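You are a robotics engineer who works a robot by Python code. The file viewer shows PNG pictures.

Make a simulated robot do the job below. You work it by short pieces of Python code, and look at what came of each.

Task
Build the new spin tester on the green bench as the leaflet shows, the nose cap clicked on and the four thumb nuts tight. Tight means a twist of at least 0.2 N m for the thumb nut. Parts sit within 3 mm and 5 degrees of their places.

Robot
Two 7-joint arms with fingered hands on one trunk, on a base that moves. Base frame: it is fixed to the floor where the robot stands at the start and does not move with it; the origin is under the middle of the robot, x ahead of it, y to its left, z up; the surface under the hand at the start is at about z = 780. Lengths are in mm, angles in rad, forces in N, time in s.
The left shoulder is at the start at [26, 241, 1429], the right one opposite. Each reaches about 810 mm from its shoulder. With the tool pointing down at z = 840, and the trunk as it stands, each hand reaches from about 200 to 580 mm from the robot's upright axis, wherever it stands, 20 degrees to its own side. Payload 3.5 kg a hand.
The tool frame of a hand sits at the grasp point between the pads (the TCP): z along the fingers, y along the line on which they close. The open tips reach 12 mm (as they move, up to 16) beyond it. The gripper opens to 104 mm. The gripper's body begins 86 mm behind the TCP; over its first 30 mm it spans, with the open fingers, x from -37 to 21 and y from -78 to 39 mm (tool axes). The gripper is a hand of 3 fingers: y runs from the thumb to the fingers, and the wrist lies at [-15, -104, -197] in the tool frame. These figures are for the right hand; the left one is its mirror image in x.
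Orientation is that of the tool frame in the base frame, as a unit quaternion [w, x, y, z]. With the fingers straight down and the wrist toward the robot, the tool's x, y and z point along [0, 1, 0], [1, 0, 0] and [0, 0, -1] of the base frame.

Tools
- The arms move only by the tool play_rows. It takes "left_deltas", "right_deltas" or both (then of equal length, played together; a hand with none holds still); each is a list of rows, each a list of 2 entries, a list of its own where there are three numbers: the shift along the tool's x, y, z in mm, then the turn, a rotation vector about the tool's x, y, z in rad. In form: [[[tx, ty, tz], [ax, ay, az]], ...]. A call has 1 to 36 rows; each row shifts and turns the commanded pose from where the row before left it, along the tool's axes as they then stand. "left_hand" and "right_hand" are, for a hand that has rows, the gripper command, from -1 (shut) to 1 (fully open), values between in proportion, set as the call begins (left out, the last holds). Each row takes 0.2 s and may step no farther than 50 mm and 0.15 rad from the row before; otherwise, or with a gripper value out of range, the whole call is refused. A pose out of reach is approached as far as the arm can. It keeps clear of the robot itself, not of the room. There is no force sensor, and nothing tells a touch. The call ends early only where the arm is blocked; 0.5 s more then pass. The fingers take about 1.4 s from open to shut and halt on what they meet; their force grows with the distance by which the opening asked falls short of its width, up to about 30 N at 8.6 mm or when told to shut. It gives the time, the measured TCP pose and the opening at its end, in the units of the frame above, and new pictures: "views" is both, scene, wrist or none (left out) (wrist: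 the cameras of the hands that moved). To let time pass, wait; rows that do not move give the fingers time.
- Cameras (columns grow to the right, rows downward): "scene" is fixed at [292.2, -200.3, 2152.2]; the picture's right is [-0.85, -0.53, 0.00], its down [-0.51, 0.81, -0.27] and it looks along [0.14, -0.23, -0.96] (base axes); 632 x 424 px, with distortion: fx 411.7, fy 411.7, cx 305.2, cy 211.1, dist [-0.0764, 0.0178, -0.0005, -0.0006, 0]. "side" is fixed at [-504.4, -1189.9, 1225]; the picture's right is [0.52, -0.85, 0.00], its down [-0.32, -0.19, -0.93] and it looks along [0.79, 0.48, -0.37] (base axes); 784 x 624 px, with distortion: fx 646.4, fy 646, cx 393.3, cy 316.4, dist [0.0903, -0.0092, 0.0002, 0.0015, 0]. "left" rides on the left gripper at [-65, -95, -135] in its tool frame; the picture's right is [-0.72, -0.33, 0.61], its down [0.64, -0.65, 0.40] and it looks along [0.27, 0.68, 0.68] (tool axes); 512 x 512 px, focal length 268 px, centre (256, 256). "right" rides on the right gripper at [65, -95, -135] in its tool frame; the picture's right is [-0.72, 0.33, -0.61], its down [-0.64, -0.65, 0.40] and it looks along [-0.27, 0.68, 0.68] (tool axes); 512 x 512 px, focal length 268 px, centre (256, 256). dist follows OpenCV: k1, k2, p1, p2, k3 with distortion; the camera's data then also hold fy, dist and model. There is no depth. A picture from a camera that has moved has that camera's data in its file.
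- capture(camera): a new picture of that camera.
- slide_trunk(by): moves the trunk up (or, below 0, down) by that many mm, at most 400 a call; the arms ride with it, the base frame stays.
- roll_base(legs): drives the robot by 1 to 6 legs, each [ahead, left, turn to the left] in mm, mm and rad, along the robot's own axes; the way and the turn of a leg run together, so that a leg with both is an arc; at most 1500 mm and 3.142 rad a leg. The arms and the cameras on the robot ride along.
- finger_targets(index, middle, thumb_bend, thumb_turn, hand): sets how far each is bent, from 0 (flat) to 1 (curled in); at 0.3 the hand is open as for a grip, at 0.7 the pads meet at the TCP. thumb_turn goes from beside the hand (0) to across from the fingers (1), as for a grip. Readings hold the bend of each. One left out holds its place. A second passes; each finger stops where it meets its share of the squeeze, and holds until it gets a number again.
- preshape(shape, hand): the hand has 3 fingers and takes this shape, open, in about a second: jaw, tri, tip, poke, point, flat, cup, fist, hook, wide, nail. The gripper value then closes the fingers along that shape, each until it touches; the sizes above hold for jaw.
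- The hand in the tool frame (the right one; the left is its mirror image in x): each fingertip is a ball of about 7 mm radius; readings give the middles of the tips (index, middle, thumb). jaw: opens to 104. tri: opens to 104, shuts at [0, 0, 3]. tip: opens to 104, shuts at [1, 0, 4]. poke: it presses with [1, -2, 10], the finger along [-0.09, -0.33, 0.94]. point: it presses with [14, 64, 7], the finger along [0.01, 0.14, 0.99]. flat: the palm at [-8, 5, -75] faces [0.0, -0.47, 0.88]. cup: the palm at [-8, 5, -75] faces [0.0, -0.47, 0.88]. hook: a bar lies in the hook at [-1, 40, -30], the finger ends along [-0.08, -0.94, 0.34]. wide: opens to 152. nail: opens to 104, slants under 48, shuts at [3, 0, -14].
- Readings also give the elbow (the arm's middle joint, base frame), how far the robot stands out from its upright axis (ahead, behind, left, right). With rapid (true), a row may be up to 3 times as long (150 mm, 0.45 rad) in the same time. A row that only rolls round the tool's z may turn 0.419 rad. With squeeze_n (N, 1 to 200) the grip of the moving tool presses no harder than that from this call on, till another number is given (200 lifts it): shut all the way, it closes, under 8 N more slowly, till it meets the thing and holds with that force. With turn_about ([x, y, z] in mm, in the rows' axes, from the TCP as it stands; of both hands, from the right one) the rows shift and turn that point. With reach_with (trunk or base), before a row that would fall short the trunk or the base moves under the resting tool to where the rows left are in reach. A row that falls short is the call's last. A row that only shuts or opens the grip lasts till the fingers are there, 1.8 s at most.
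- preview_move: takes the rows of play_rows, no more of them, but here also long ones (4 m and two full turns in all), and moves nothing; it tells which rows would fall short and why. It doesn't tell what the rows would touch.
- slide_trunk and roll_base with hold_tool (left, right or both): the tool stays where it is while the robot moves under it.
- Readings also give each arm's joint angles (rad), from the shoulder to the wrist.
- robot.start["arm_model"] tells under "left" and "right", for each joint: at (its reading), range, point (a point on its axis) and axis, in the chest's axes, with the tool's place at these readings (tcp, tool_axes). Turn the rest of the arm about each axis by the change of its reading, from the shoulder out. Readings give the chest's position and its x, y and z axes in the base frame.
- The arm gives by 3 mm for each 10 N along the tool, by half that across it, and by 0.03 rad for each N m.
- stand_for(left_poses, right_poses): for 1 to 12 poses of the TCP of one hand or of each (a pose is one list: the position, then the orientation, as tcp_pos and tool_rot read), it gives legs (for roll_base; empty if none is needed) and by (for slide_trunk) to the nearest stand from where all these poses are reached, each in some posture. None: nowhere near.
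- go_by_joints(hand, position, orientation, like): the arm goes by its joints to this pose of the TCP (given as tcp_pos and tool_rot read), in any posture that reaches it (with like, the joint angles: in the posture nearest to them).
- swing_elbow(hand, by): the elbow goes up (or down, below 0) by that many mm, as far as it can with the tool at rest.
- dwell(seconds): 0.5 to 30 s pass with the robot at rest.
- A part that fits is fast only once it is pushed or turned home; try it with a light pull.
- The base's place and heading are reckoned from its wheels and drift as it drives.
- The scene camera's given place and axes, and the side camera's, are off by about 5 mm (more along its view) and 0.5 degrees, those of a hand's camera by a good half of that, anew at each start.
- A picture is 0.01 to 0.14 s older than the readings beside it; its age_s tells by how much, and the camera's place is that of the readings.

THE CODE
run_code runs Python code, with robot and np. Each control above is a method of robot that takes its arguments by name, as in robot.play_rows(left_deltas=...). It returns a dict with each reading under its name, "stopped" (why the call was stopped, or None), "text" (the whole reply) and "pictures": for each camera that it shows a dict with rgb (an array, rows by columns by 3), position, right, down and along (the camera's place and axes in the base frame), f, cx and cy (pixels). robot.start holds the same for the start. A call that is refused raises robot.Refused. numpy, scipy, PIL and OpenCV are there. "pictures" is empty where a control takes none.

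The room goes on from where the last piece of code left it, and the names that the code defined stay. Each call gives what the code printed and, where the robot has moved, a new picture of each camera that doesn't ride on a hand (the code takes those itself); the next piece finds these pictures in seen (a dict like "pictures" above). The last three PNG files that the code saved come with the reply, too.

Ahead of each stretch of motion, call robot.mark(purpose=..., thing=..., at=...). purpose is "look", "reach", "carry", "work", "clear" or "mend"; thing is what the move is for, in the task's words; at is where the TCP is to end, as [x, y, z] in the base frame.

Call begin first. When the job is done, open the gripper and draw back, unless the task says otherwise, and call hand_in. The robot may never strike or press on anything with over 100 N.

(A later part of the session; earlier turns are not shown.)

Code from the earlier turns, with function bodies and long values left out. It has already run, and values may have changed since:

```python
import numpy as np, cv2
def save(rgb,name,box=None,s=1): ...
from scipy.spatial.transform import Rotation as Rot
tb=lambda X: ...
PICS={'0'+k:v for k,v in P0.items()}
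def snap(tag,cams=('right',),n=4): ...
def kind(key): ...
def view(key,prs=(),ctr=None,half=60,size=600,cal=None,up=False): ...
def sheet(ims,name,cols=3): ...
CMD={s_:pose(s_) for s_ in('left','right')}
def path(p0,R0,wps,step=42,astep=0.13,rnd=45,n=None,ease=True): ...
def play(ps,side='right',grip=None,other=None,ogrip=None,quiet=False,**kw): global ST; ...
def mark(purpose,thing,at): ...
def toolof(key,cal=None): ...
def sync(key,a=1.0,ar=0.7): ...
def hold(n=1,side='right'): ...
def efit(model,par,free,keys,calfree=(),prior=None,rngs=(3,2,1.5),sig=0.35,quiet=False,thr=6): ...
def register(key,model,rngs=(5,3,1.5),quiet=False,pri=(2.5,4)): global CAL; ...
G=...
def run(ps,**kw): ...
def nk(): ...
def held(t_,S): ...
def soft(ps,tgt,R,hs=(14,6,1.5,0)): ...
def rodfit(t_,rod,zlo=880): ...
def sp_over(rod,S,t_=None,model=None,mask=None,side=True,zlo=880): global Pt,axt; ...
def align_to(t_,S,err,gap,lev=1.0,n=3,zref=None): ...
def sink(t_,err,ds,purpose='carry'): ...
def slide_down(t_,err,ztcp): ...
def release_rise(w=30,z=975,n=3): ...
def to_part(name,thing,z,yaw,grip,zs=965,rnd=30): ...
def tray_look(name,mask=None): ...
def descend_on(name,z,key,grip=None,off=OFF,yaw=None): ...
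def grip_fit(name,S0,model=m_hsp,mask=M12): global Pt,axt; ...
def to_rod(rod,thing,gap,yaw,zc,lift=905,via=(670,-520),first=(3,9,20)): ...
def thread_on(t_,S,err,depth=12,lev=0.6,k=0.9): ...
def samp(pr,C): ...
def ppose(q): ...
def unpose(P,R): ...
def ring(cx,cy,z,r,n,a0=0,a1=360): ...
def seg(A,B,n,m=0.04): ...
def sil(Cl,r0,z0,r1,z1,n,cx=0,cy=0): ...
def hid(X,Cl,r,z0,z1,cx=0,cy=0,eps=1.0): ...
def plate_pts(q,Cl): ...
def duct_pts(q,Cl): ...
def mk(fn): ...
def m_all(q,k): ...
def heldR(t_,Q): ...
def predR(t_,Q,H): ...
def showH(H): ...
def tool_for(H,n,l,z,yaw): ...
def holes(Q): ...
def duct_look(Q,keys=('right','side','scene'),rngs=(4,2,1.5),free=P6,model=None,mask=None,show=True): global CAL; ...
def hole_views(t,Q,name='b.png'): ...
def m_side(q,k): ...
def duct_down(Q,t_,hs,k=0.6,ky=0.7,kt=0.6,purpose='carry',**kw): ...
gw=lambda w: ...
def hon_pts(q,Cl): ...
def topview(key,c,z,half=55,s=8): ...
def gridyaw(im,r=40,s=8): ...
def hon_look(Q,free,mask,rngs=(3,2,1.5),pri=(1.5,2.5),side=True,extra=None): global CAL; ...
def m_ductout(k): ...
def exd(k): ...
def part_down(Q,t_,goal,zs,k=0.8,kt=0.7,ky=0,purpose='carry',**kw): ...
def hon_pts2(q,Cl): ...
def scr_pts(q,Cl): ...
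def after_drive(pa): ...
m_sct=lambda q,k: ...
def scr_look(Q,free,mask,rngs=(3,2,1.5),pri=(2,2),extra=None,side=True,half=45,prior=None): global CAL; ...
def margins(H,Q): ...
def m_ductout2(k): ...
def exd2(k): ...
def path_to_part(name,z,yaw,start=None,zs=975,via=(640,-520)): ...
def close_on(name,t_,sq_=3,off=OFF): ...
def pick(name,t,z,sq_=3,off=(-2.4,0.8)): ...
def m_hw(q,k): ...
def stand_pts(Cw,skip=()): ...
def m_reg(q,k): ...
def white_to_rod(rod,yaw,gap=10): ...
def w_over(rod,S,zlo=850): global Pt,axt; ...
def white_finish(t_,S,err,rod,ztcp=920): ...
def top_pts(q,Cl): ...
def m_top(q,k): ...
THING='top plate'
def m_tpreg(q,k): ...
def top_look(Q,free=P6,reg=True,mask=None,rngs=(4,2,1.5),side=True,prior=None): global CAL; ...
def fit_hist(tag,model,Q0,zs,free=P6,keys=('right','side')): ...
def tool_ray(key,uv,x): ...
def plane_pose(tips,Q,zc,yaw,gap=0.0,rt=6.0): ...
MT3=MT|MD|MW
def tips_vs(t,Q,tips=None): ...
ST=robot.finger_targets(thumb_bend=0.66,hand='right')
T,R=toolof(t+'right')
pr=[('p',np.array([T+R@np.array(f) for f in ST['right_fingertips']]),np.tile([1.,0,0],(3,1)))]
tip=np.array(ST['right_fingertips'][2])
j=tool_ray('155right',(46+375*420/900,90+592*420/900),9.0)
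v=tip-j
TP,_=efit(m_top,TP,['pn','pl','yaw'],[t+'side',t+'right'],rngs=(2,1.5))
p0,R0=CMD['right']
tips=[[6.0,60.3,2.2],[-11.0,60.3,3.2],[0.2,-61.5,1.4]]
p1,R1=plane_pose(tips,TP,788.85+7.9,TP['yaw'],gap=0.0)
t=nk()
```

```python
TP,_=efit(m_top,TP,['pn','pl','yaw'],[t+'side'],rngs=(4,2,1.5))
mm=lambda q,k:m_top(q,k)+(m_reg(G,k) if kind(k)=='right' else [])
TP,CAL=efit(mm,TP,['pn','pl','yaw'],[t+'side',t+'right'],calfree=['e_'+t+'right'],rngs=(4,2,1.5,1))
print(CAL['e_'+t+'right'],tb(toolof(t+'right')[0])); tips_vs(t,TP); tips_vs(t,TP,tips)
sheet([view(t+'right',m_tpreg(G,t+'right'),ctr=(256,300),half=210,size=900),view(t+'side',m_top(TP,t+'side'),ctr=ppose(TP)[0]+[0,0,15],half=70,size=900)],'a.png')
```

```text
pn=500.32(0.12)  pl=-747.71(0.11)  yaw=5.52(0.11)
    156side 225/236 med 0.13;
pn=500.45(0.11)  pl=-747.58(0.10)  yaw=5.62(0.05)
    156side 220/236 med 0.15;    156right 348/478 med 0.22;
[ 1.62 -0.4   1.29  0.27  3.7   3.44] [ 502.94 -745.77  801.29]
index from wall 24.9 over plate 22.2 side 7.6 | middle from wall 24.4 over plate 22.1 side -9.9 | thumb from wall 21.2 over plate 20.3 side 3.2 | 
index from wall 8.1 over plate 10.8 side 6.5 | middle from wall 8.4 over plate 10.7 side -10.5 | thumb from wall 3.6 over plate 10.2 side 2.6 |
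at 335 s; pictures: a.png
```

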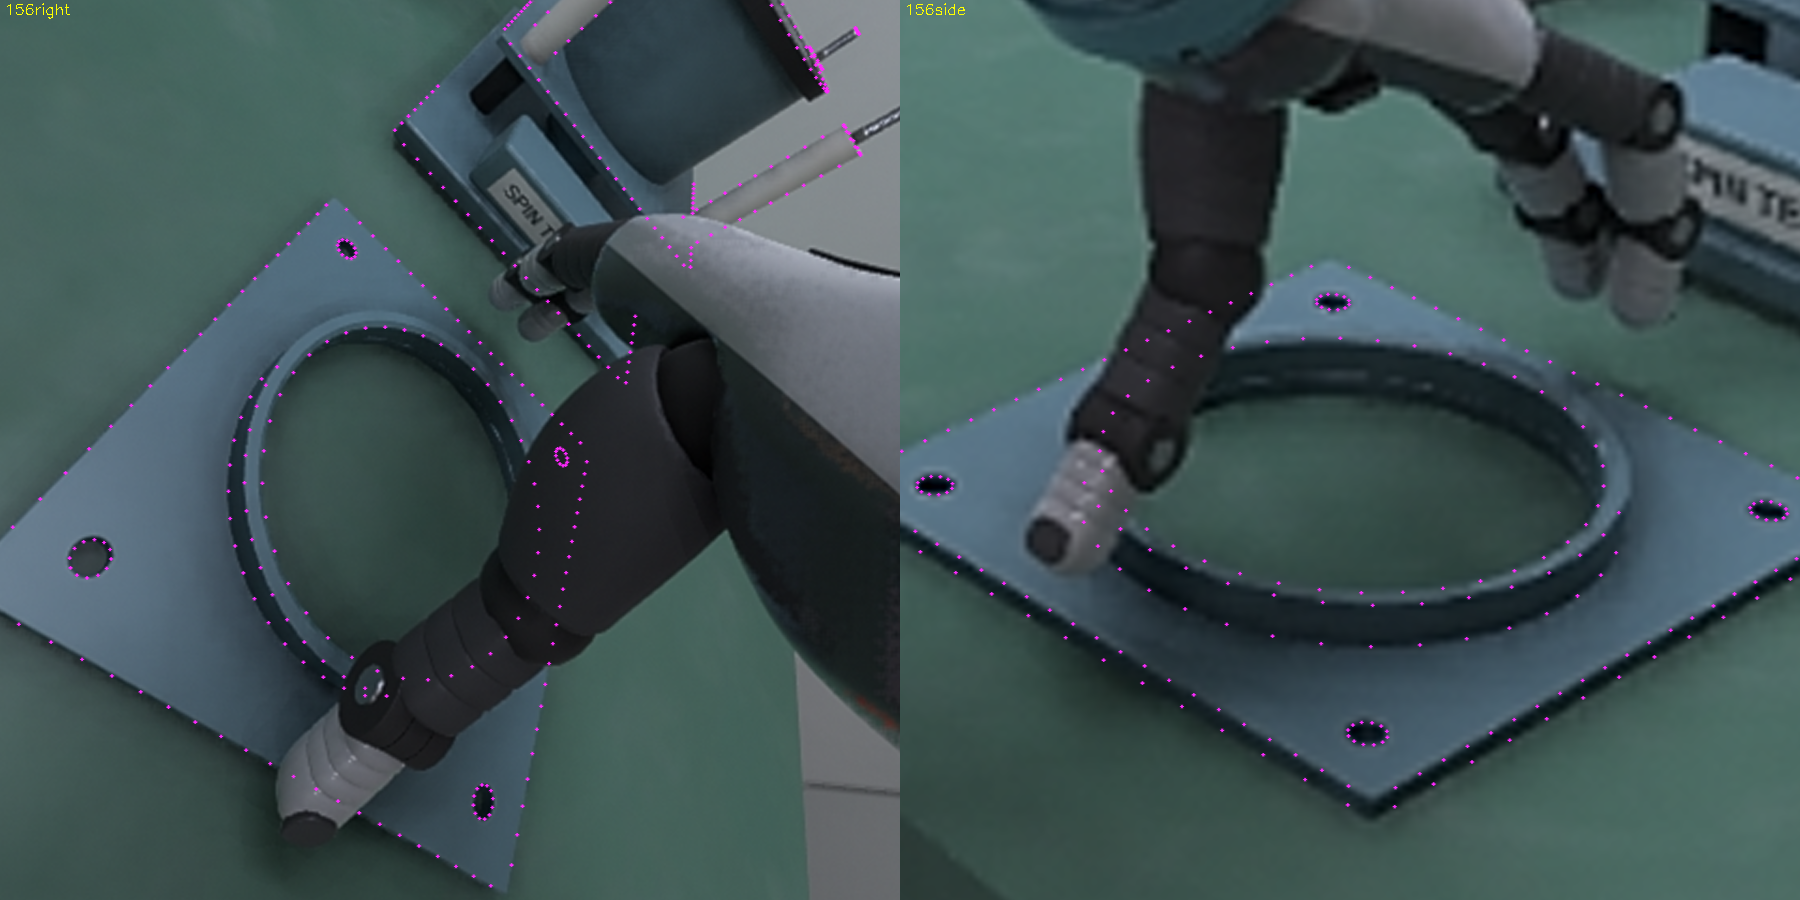

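```python
sync(t+'right',1,1); p0,R0=CMD['right']
p1,R1=plane_pose(tips,TP,788.85+7.9,TP['yaw']-0.8,gap=0.0); d=p1-p0; print(tb(d))
mark('reach',THING,p1)
play([(p0+d*f,R1) for f in (0.35,0.7,0.9)],grip=gw(121))
t=nk(); snap(t,('right','side'),3); PICS[t+'right']['mask']=MT3
register(t+'right',m_tpreg,rngs=(4,2,1.5)); tips_vs(t,TP); tips_vs(t,TP,tips)
```

```text
[-2.23 -0.51 -2.56]
right t=336.4 at [ 501.25 -744.54  795.8 ] yaw 4.7 meas-cmd [ 0.32  1.69 -3.19] rot [ 2.85  0.76 -1.7 ] w=123.7 q=[-0.81, 0.216, 0.332, 1.499, 0.234, -0.154, 0.286] chest z 1421.2 stopped=None

    157right 352/478 med 0.28;
e [ 1.27  0.07  0.41 -1.43  0.53  2.21] tcp [ 501.47 -745.83  798.93]
index from wall 12.3 over plate 12.0 side 7.4 | middle from wall 14.1 over plate 12.3 side -9.6 | thumb from wall 12.5 over plate 13.2 side 2.0 | 
index from wall 6.6 over plate 8.0 side 6.9 | middle from wall 6.9 over plate 8.0 side -10.1 | thumb from wall 5.0 over plate 8.2 side 2.4 |
at 336 s; pictures: scene, side
```

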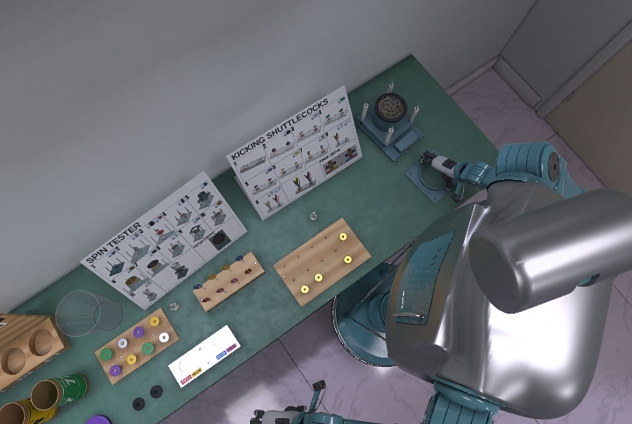

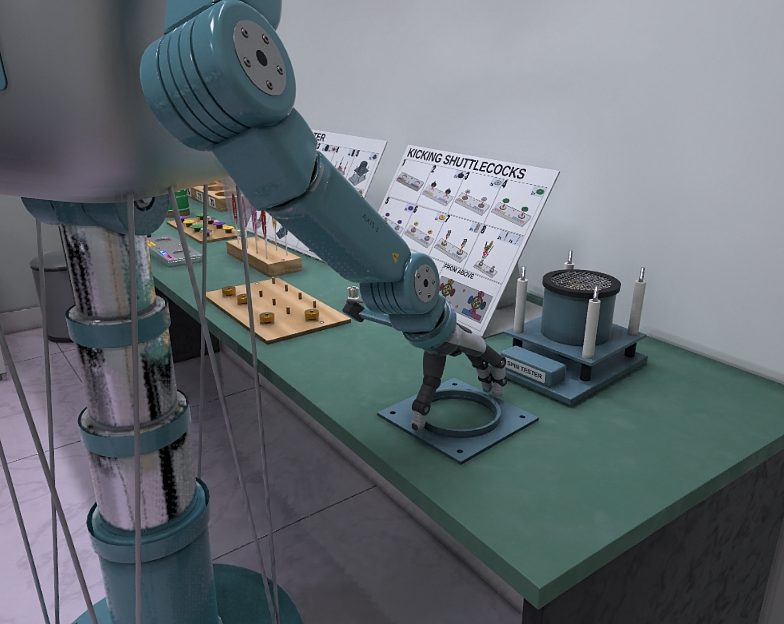

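```python
sync(t+'right',1,1); p0,R0=CMD['right']
play(hold(1),grip=-1,squeeze_n=3.5); print(ST['right_fingertips'],ST['right_bend'])
play([(p0-[0,0,h],R0) for h in (0.5,1.5,2.5,3.5,4.5,4.5)]); print(ST['right_fingertips'],ST['right_bend'])
```

```text
right t=337.8 at [ 500.67 -744.45  795.6 ] yaw 4.6 meas-cmd [-0.8   1.37 -3.33] rot [ 2.7  -5.29 -7.01] w=107.2 q=[-0.813, 0.213, 0.333, 1.504, 0.232, -0.154, 0.284] chest z 1421.2 stopped=None
[[6.1, 58.8, 2.2], [-11.2, 58.3, 3.8], [0.3, -62.5, 0.0]] [0.31, 0.3, 0.35, 0.97]
right t=339.1 at [ 501.13 -743.72  794.5 ] yaw 4.7 meas-cmd [-0.34  2.1   0.07] rot [ 1.67 -7.   -6.97] w=104.8 q=[-0.808, 0.211, 0.333, 1.496, 0.23, -0.148, 0.284] chest z 1420.9 stopped=None
[[6.0, 59.0, 2.8], [-10.9, 58.1, 4.1], [0.3, -62.5, 0.0]] [0.3, 0.3, 0.35, 0.97]
at 339 s; pictures: scene, side
```

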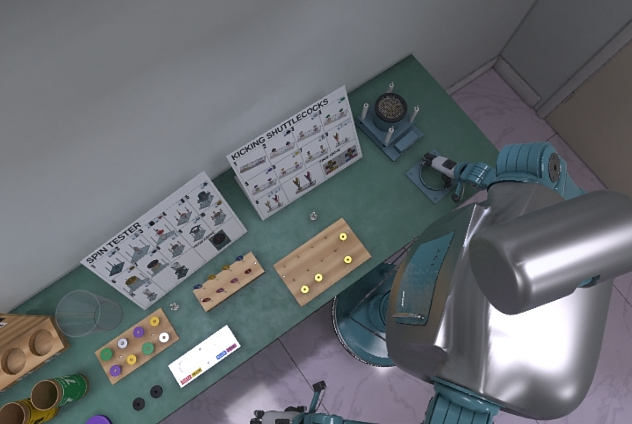

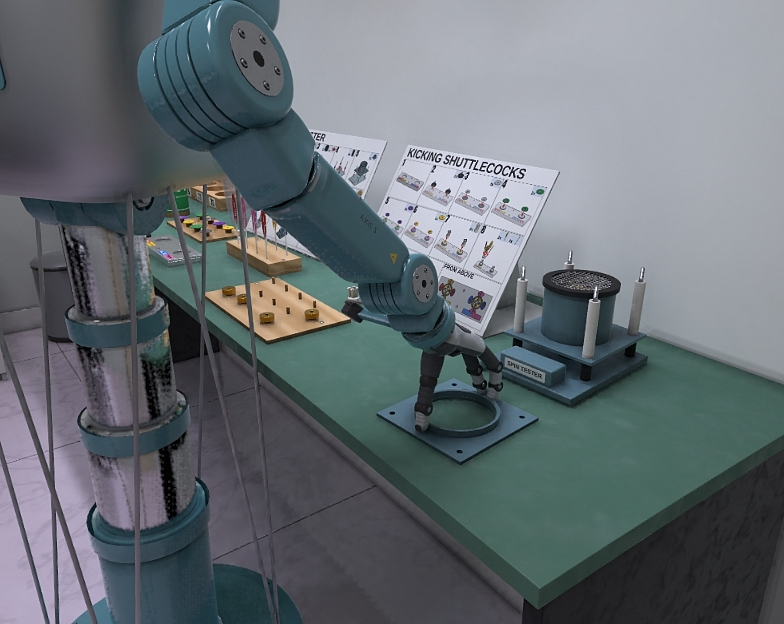

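```python
t,Q,H=top_look(TP,free=['pn','pl','yaw','tn','tl'],prior=dict(tn=(0,3),tl=(0,3))); tips_vs(t,Q)
def thumb_slant(t,uv):
    tip=np.array(PICS[t+'right']['st']['right_fingertips'][2]); j=tool_ray(t+'right',uv,9.3); v=tip-j; print('thumb slant',np.degrees(np.arctan2(v[1],v[2])))
save(view(t+'right',[],ctr=(215,390),half=50,size=600),'b.png')
```

```text
pn=499.41(0.12)  pl=-747.95(0.11)  yaw=5.62(0.06)  tn=0.88(1.08)  tl=0.99(1.14)
    158right 349/478 med 0.25;    158side 226/236 med 0.14;
[ 1.32 -0.21  0.59  0.13  2.11  4.21] [ 500.71 -745.42  798.91]
in tool [-1.55 -1.67 14.21] [ -59.62   12.07 -998.15]
tip centres below the top: [1.5, 1.8, -0.1]
index from wall 5.8 over plate 7.6 side 7.5 | middle from wall 5.0 over plate 7.3 side -9.4 | thumb from wall 5.8 over plate 9.3 side 3.4 |
at 339 s; pictures: a.png, b.png
```

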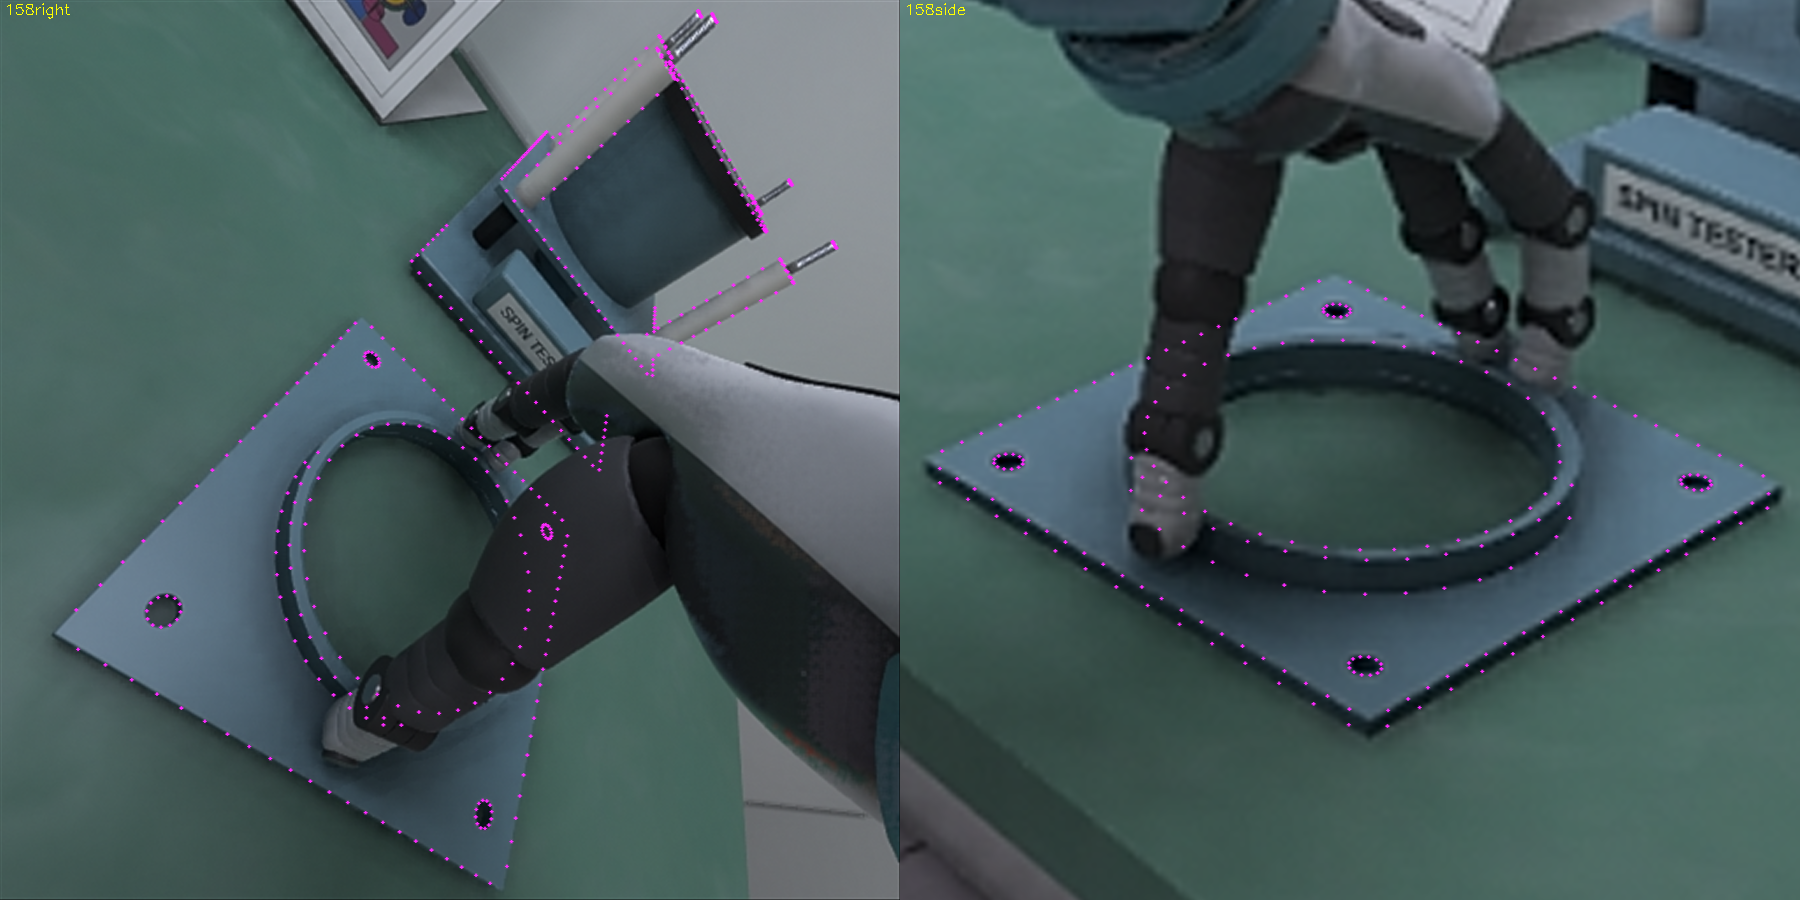

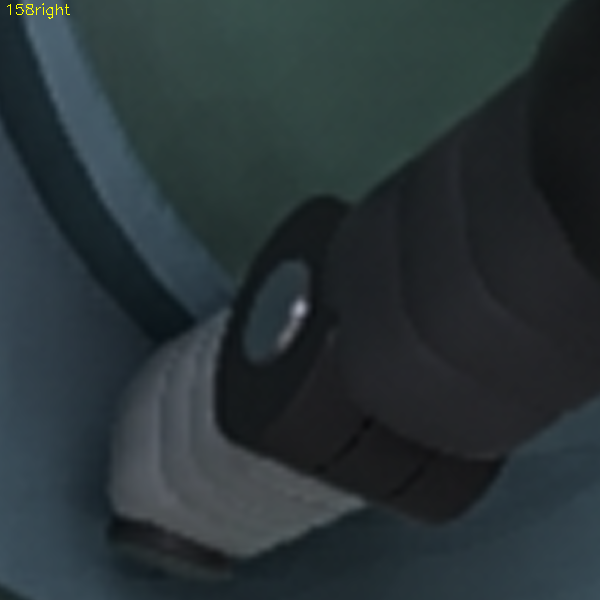

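```python
p0,R0=CMD['right']; F=np.array([-2.5,59,3.]); c=p0+R0@F
ps=[]
for a in (0.008,0.018,0.028,0.034,0.034):
    R=R0@Rot.from_rotvec([-a,0,0]).as_matrix(); ps.append((c-R@F,R))
print([(p+R@[0,-62,1])[2].round(1) for p,R in ps])
mark('work',THING,ps[-1][0]); play(ps); print(ST['right_fingertips'],ST['right_bend'])
t,Q,H=top_look(Q,free=['pn','pl','yaw','tn','tl'],prior=dict(tn=(0,3),tl=(0,3))); tips_vs(t,Q)
save(view(t+'right',[],ctr=(215,390),half=50,size=600),'b.png')
```

```text
[np.float64(792.0), np.float64(790.8), np.float64(789.6), np.float64(788.8), np.float64(788.8)]
right t=340.2 at [ 502.23 -744.02  793.2 ] yaw 4.9 meas-cmd [0.8  1.93 0.77] rot [ 1.75 -2.94 -5.27] w=105.0 q=[-0.801, 0.195, 0.339, 1.475, 0.218, -0.101, 0.274] chest z 1420.9 stopped=None
[[6.0, 59.0, 2.8], [-10.9, 58.1, 3.5], [-0.2, -65.0, 0.8]] [0.3, 0.31, 0.34, 0.97]
pn=499.41(0.12)  pl=-747.99(0.11)  yaw=5.58(0.06)  tn=0.90(1.08)  tl=1.37(1.14)
    159right 337/478 med 0.27;    159side 222/236 med 0.15;
[ 0.74 -0.1   0.47 -1.11  0.78  3.23] [ 501.16 -745.44  797.41]
in tool [-1.59 -2.47 12.65] [ -61.44   41.34 -997.25]
tip centres below the top: [1.3, 1.0, 4.1]
index from wall 6.3 over plate 7.8 side 7.7 | middle from wall 5.5 over plate 8.1 side -9.2 | thumb from wall 7.7 over plate 5.1 side 2.6 |
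at 340 s; pictures: scene, side, a.png, b.png
```

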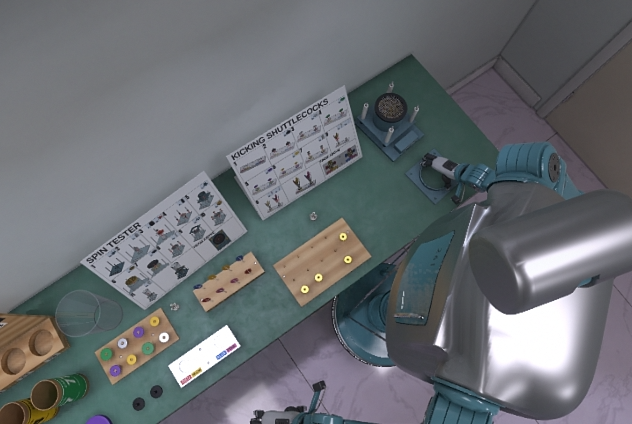

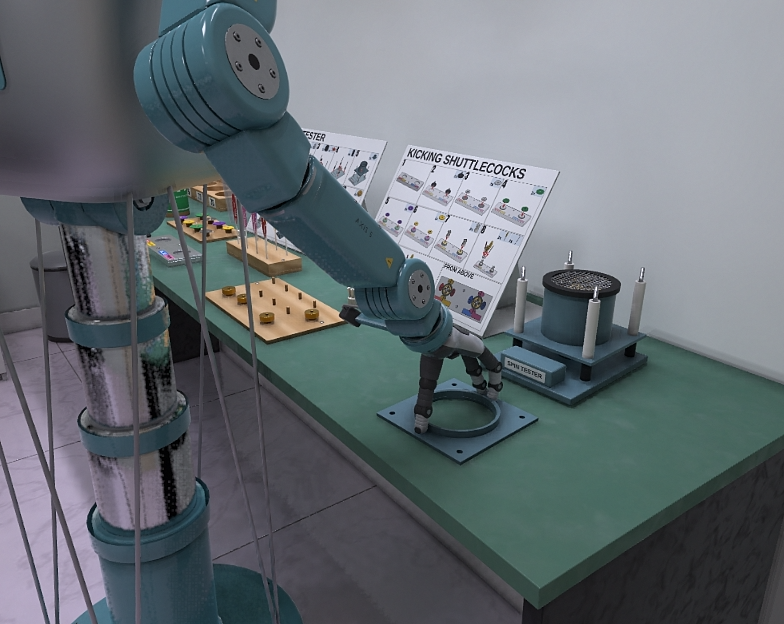

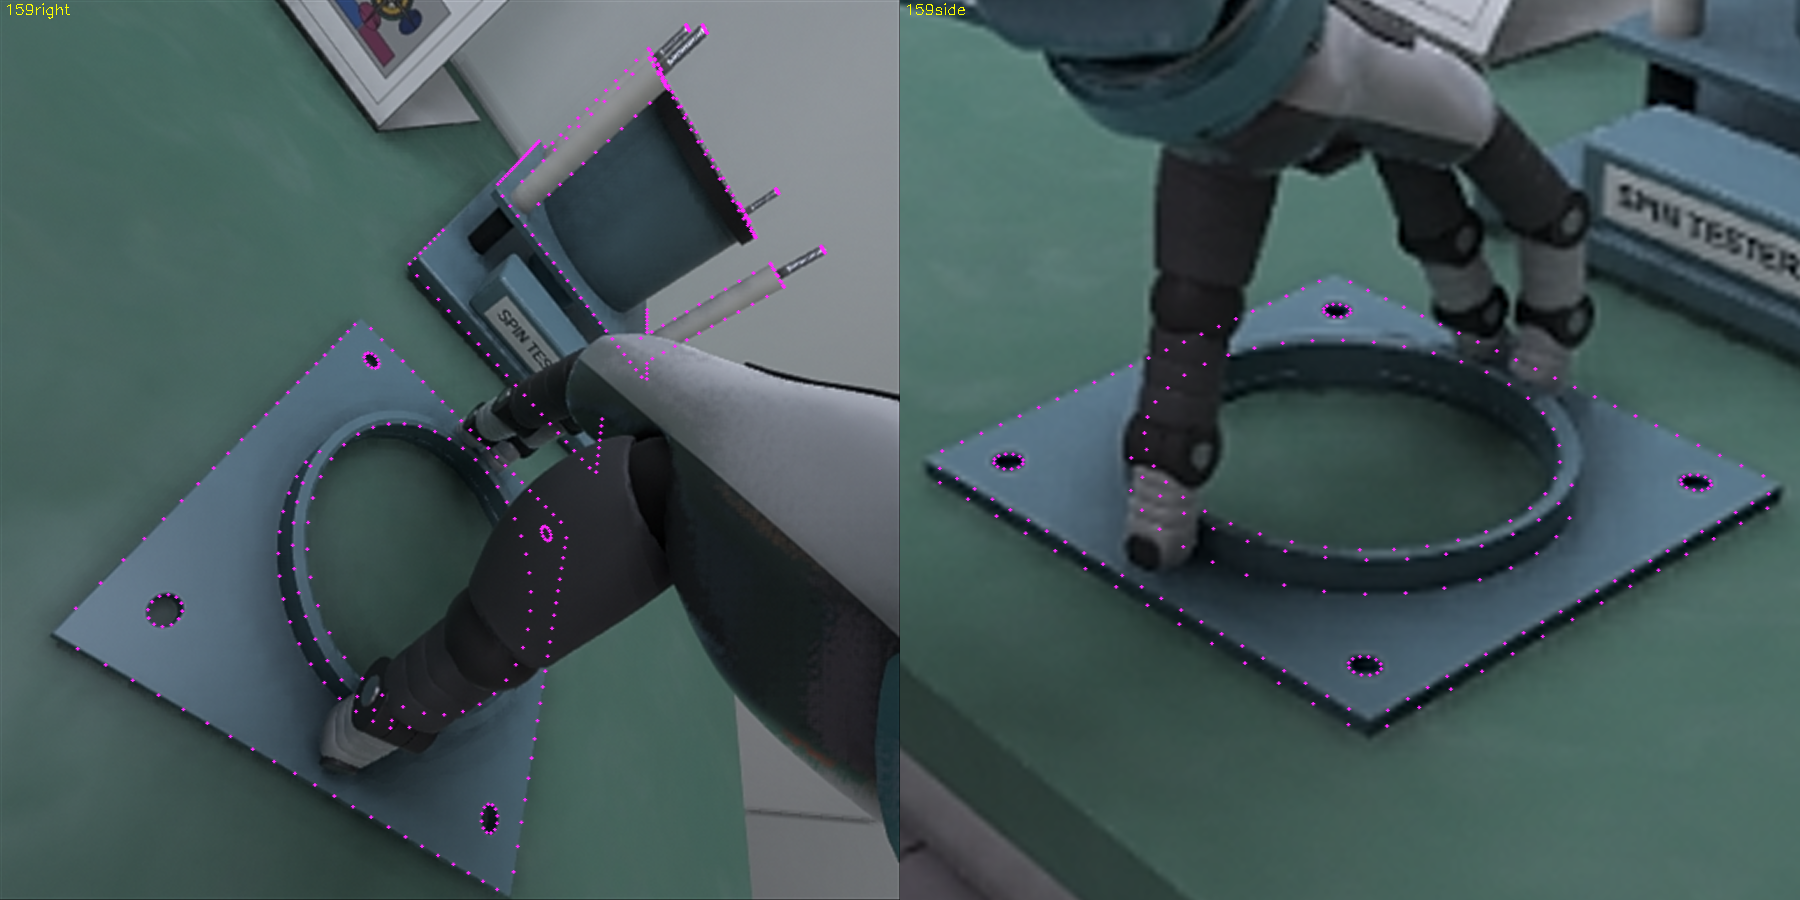

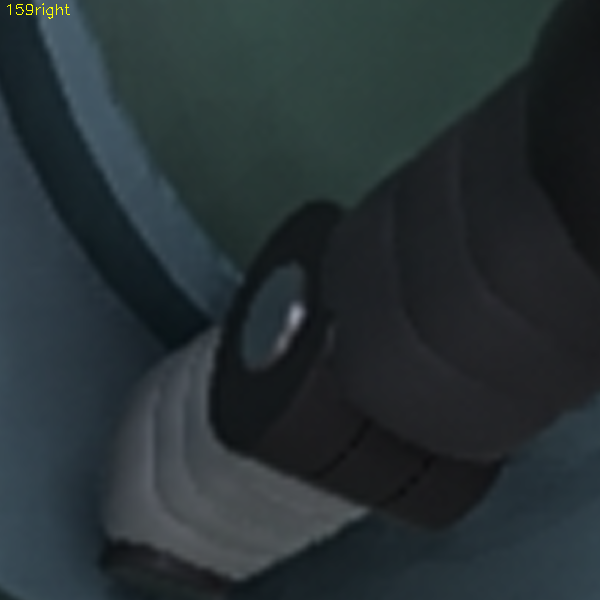

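```python
p0,R0=CMD['right']; F=np.array([0,-64,1.]); c=p0+R0@F
ps=[]
for a in (0.008,0.018,0.028,0.034,0.034):
    R=R0@Rot.from_rotvec([a,0,0]).as_matrix(); ps.append((c-R@F,R))
mark('work',THING,ps[-1][0]); play(ps); print(ST['right_fingertips'],ST['right_bend'])
t,Q,H=top_look(Q,free=['pn','pl','yaw','tn','tl'],prior=dict(tn=(0,3),tl=(0,3))); tips_vs(t,Q)
save(view(t+'right',[],ctr=(215,390),half=50,size=600),'b.png')
```

```text
right t=341.3 at [ 501.4  -744.37  794.3 ] yaw 4.7 meas-cmd [-0.13  1.7   4.04] rot [  2.31 -21.4   -6.55] w=104.2 q=[-0.801, 0.206, 0.335, 1.478, 0.225, -0.12, 0.281] chest z 1421.5 stopped=None
[[6.0, 59.0, 2.8], [-11.2, 58.5, 2.4], [1.4, -64.4, 0.6]] [0.3, 0.31, 0.34, 0.97]
pn=499.44(0.12)  pl=-747.96(0.11)  yaw=5.61(0.06)  tn=0.84(1.08)  tl=1.08(1.14)
    160right 342/477 med 0.27;    160side 222/236 med 0.14;
[ 1.38 -0.33  1.23 -0.17  0.66  4.81] [ 501.46 -745.92  797.66]
in tool [-1.08 -2.54 12.89] [ -59.77   28.01 -997.82]
tip centres below the top: [1.8, 0.4, 2.8]
index from wall 6.4 over plate 7.3 side 6.9 | middle from wall 6.1 over plate 8.7 side -10.2 | thumb from wall 7.0 over plate 6.3 side 4.0 |
at 341 s; pictures: scene, side, a.png, b.png
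```

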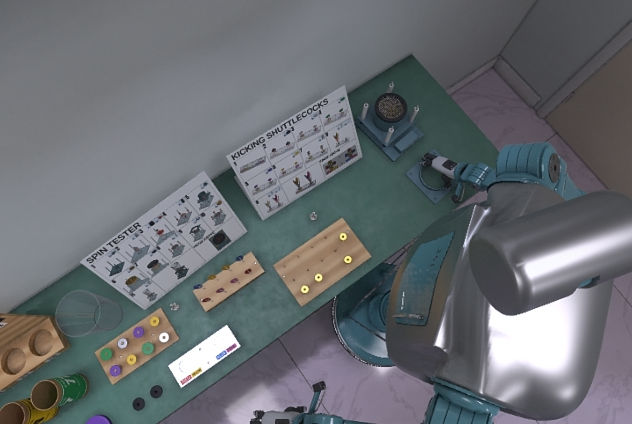

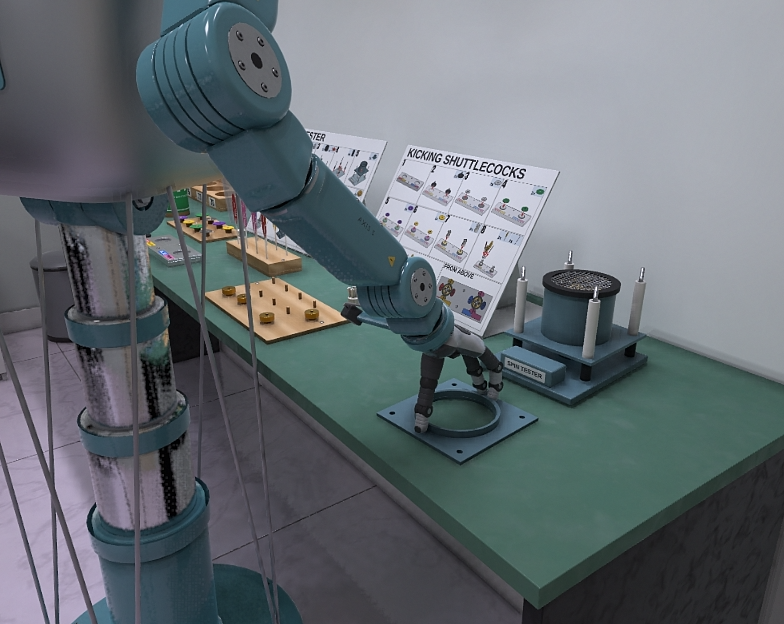

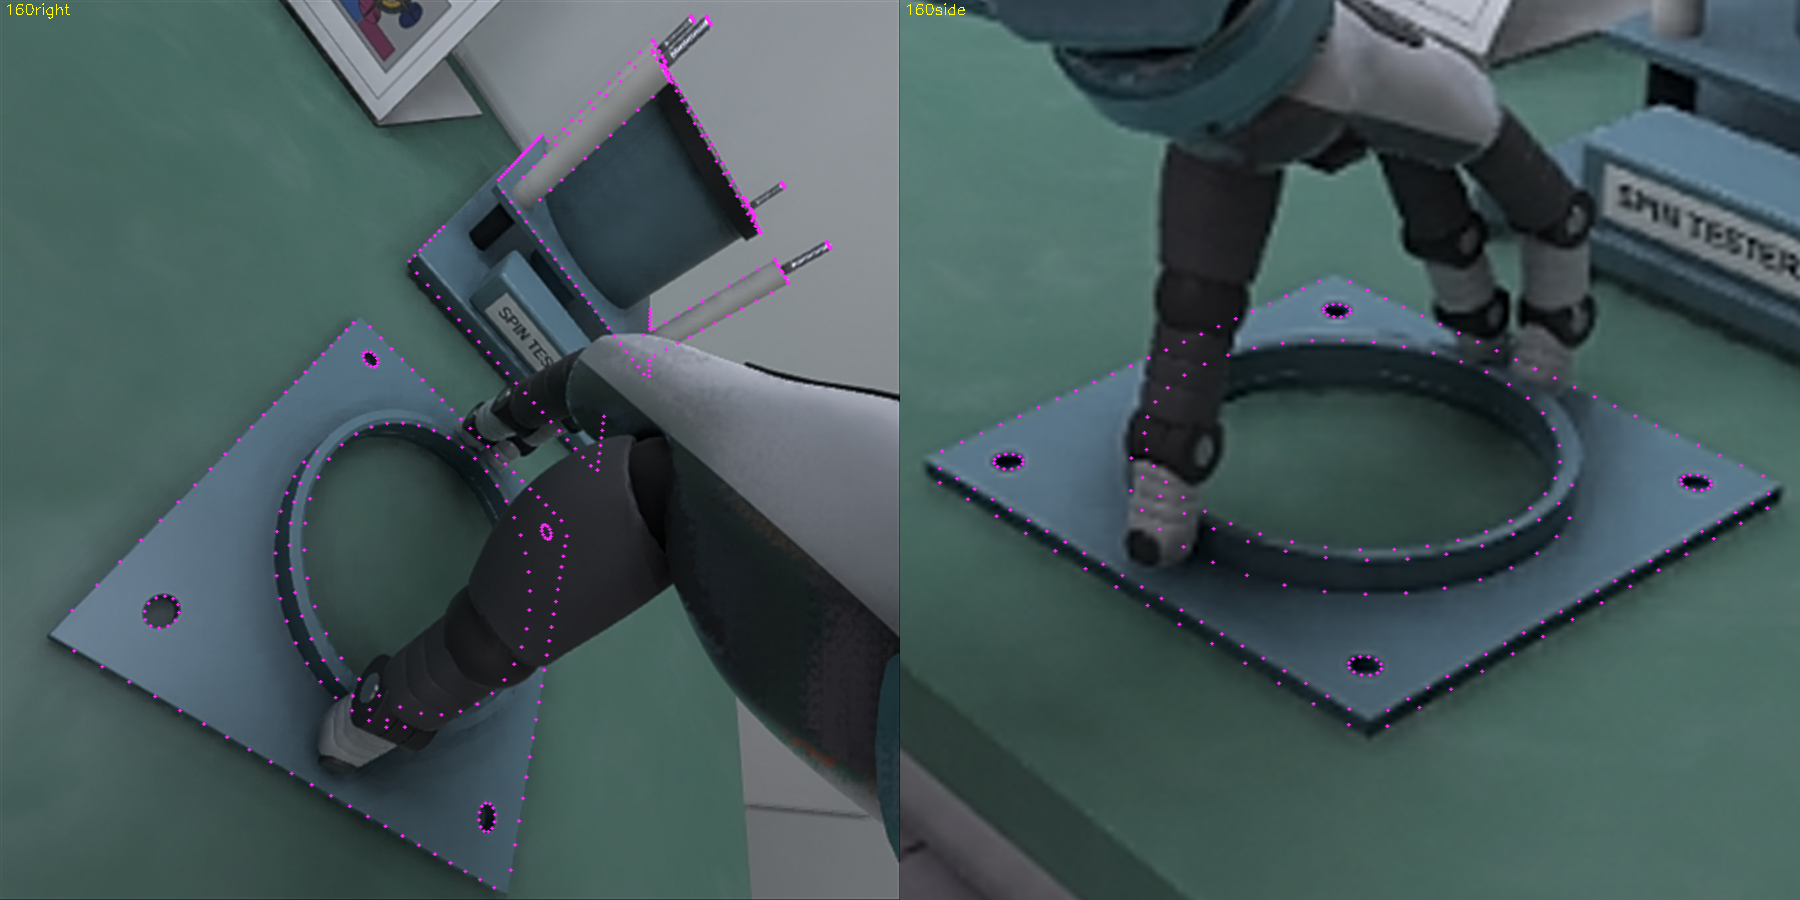

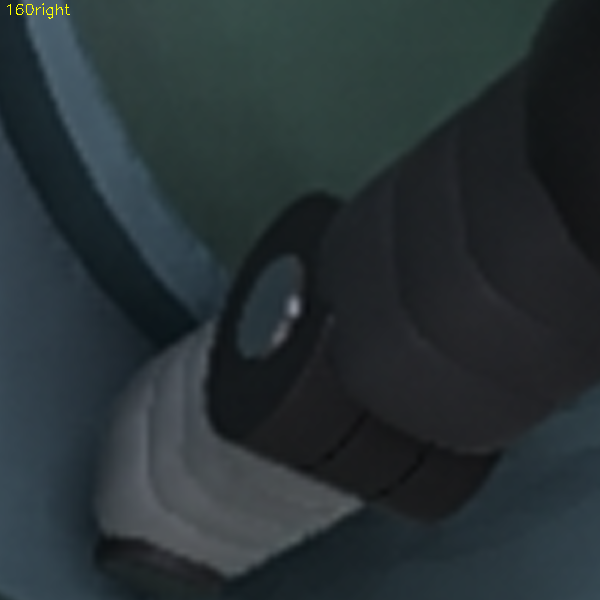

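```python
T,R=toolof(t+'right'); p0,R0=CMD['right']; H0=H
ps=path(p0,R0,[(T,R)],n=5,ease=False)+[(T+[0,0,h],R) for h in (0.7,1.5,2.5,3.8,5,5)]
mark('carry',THING,ps[-1][0]); play(ps); print(ST['right_fingertips'],ST['right_bend'])
def zz(H): 
    n=H[1][:,2]; return [round(float(H[0][2]-((x-H[0][0])*n[0]+(y-H[0][1])*n[1])/n[2]),2) for x,y in((6,59),(-11,59),(0,-64))]
t,Q,H=top_look(dict(Q,pz=Q['pz']+3.5),rngs=(4,3,2)); print(zz(H0),zz(H))
```

```text
right t=343.8 at [ 502.94 -745.46  798.9 ] yaw 4.7 meas-cmd [ 1.47  0.46 -3.76] rot [ 5.38 -1.34 -4.2 ] w=105.2 q=[-0.822, 0.206, 0.342, 1.511, 0.229, -0.133, 0.283] chest z 1420.0 stopped=None
[[6.3, 58.8, 2.1], [-11.2, 59.6, 4.4], [1.0, -62.4, 0.0]] [0.29, 0.3, 0.34, 0.97]
pn=501.05(0.23)  pl=-749.07(0.21)  pz=788.01(0.18)  yaw=5.74(0.07)  tn=-1.85(1.28)  tl=2.18(1.28)
    161right 346/478 med 0.25;    161side 220/236 med 0.14;
[ 0.96  0.21  1.83 -0.22  0.42  1.24] [ 501.62 -746.72  802.46]
in tool [-1.44 -1.18 14.53] [ -56.77   27.27 -998.01]
tip centres below the top: [-0.4, 0.9, 0.5]
[14.19, 15.21, 11.1] [15.75, 16.72, 12.73]
at 344 s; pictures: scene, side, a.png
```

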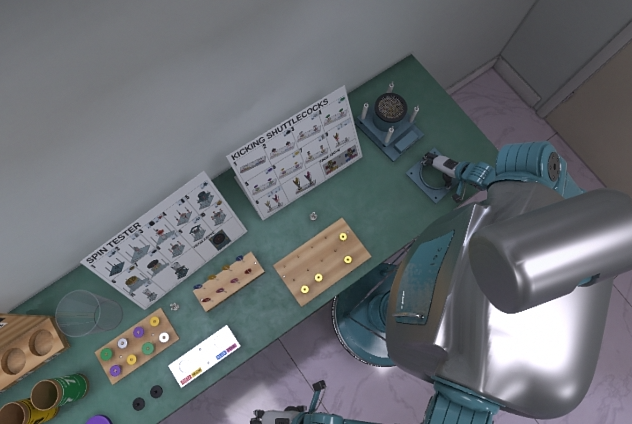

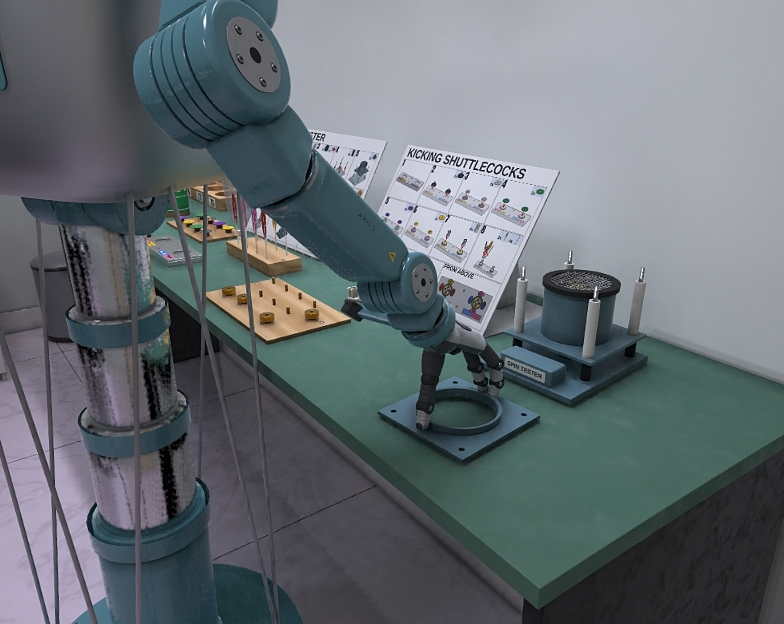

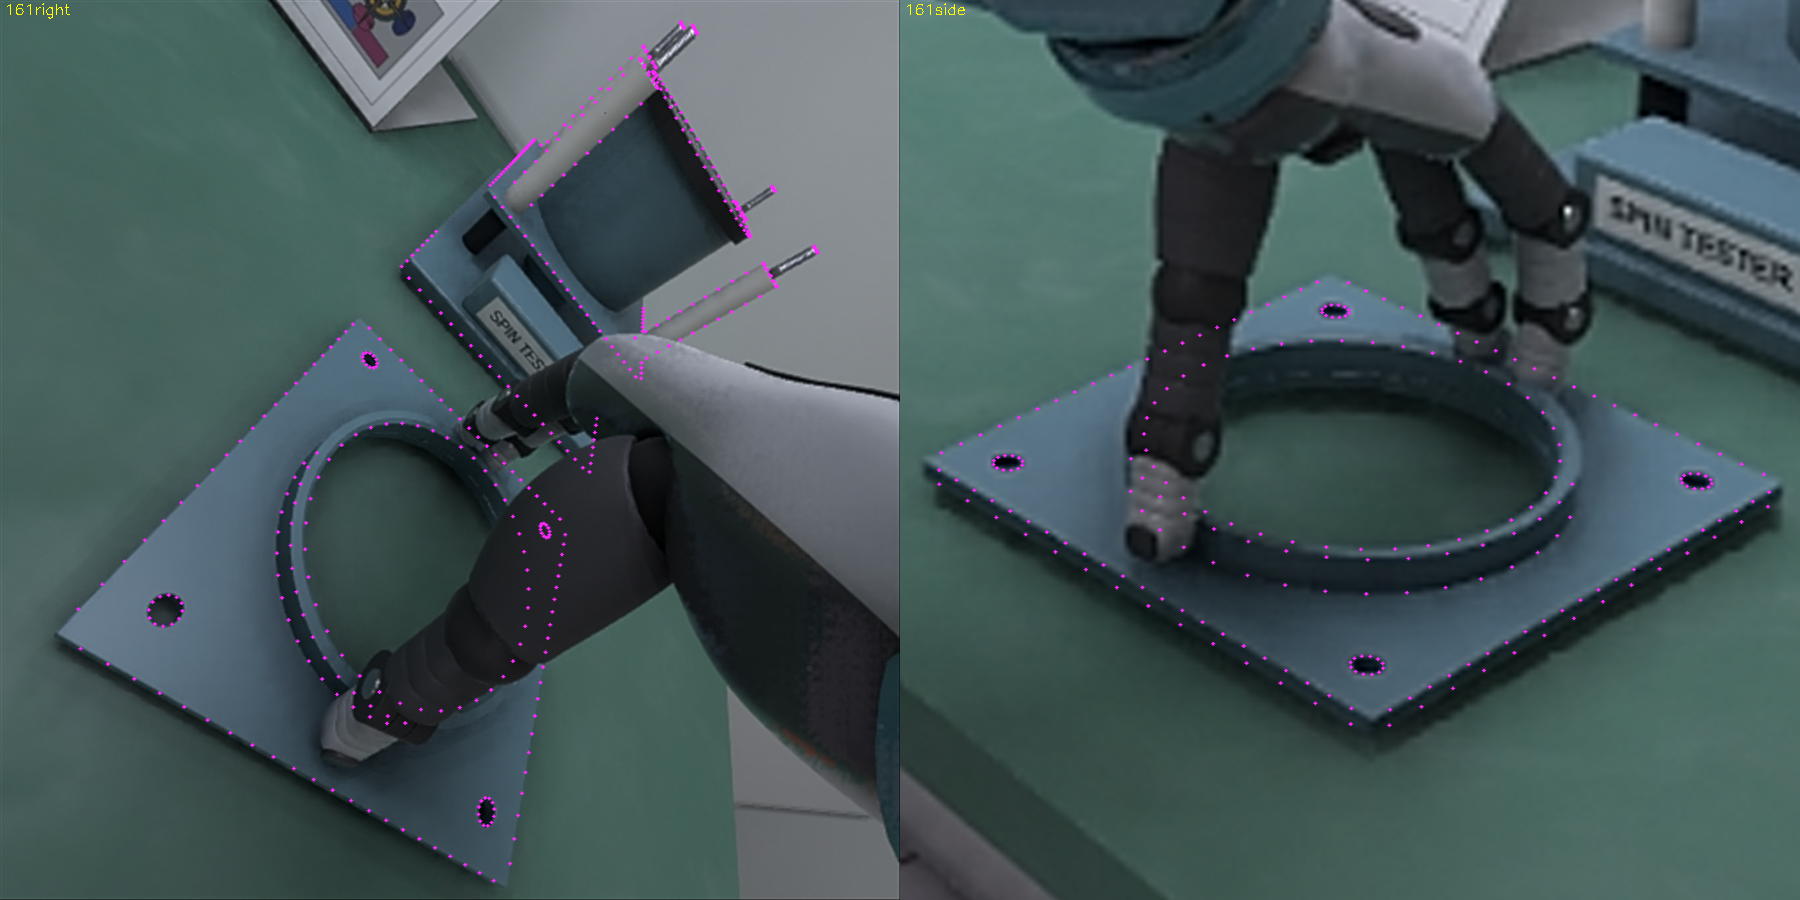

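```python
H1=H; ST=robot.dwell(seconds=2.5); print(ST['right_fingertips'],ST['right_bend'])
t,Q,H=top_look(Q,rngs=(4,3,2)); print(zz(H1),zz(H))
```

```text
[[6.1, 57.0, 2.7], [-11.2, 59.6, 4.4], [0.9, -63.0, 0.2]] [0.31, 0.3, 0.3, 0.97]
pn=500.06(0.24)  pl=-749.83(0.22)  pz=787.11(0.19)  yaw=5.71(0.07)  tn=17.65(1.34)  tl=-2.73(1.32)
    162right 304/478 med 0.26;    162side 217/236 med 0.13;
[ 3.09 -1.55  0.06  7.2   5.29  4.49] [ 501.48 -746.41  805.23]
in tool [-2.2  -2.09 18.24] [ -64.34   38.6  -997.18]
tip centres below the top: [-4.0, -3.6, -2.2]
[15.75, 16.72, 12.73] [20.08, 21.18, 15.7]
at 346 s; pictures: scene, side, a.png
```

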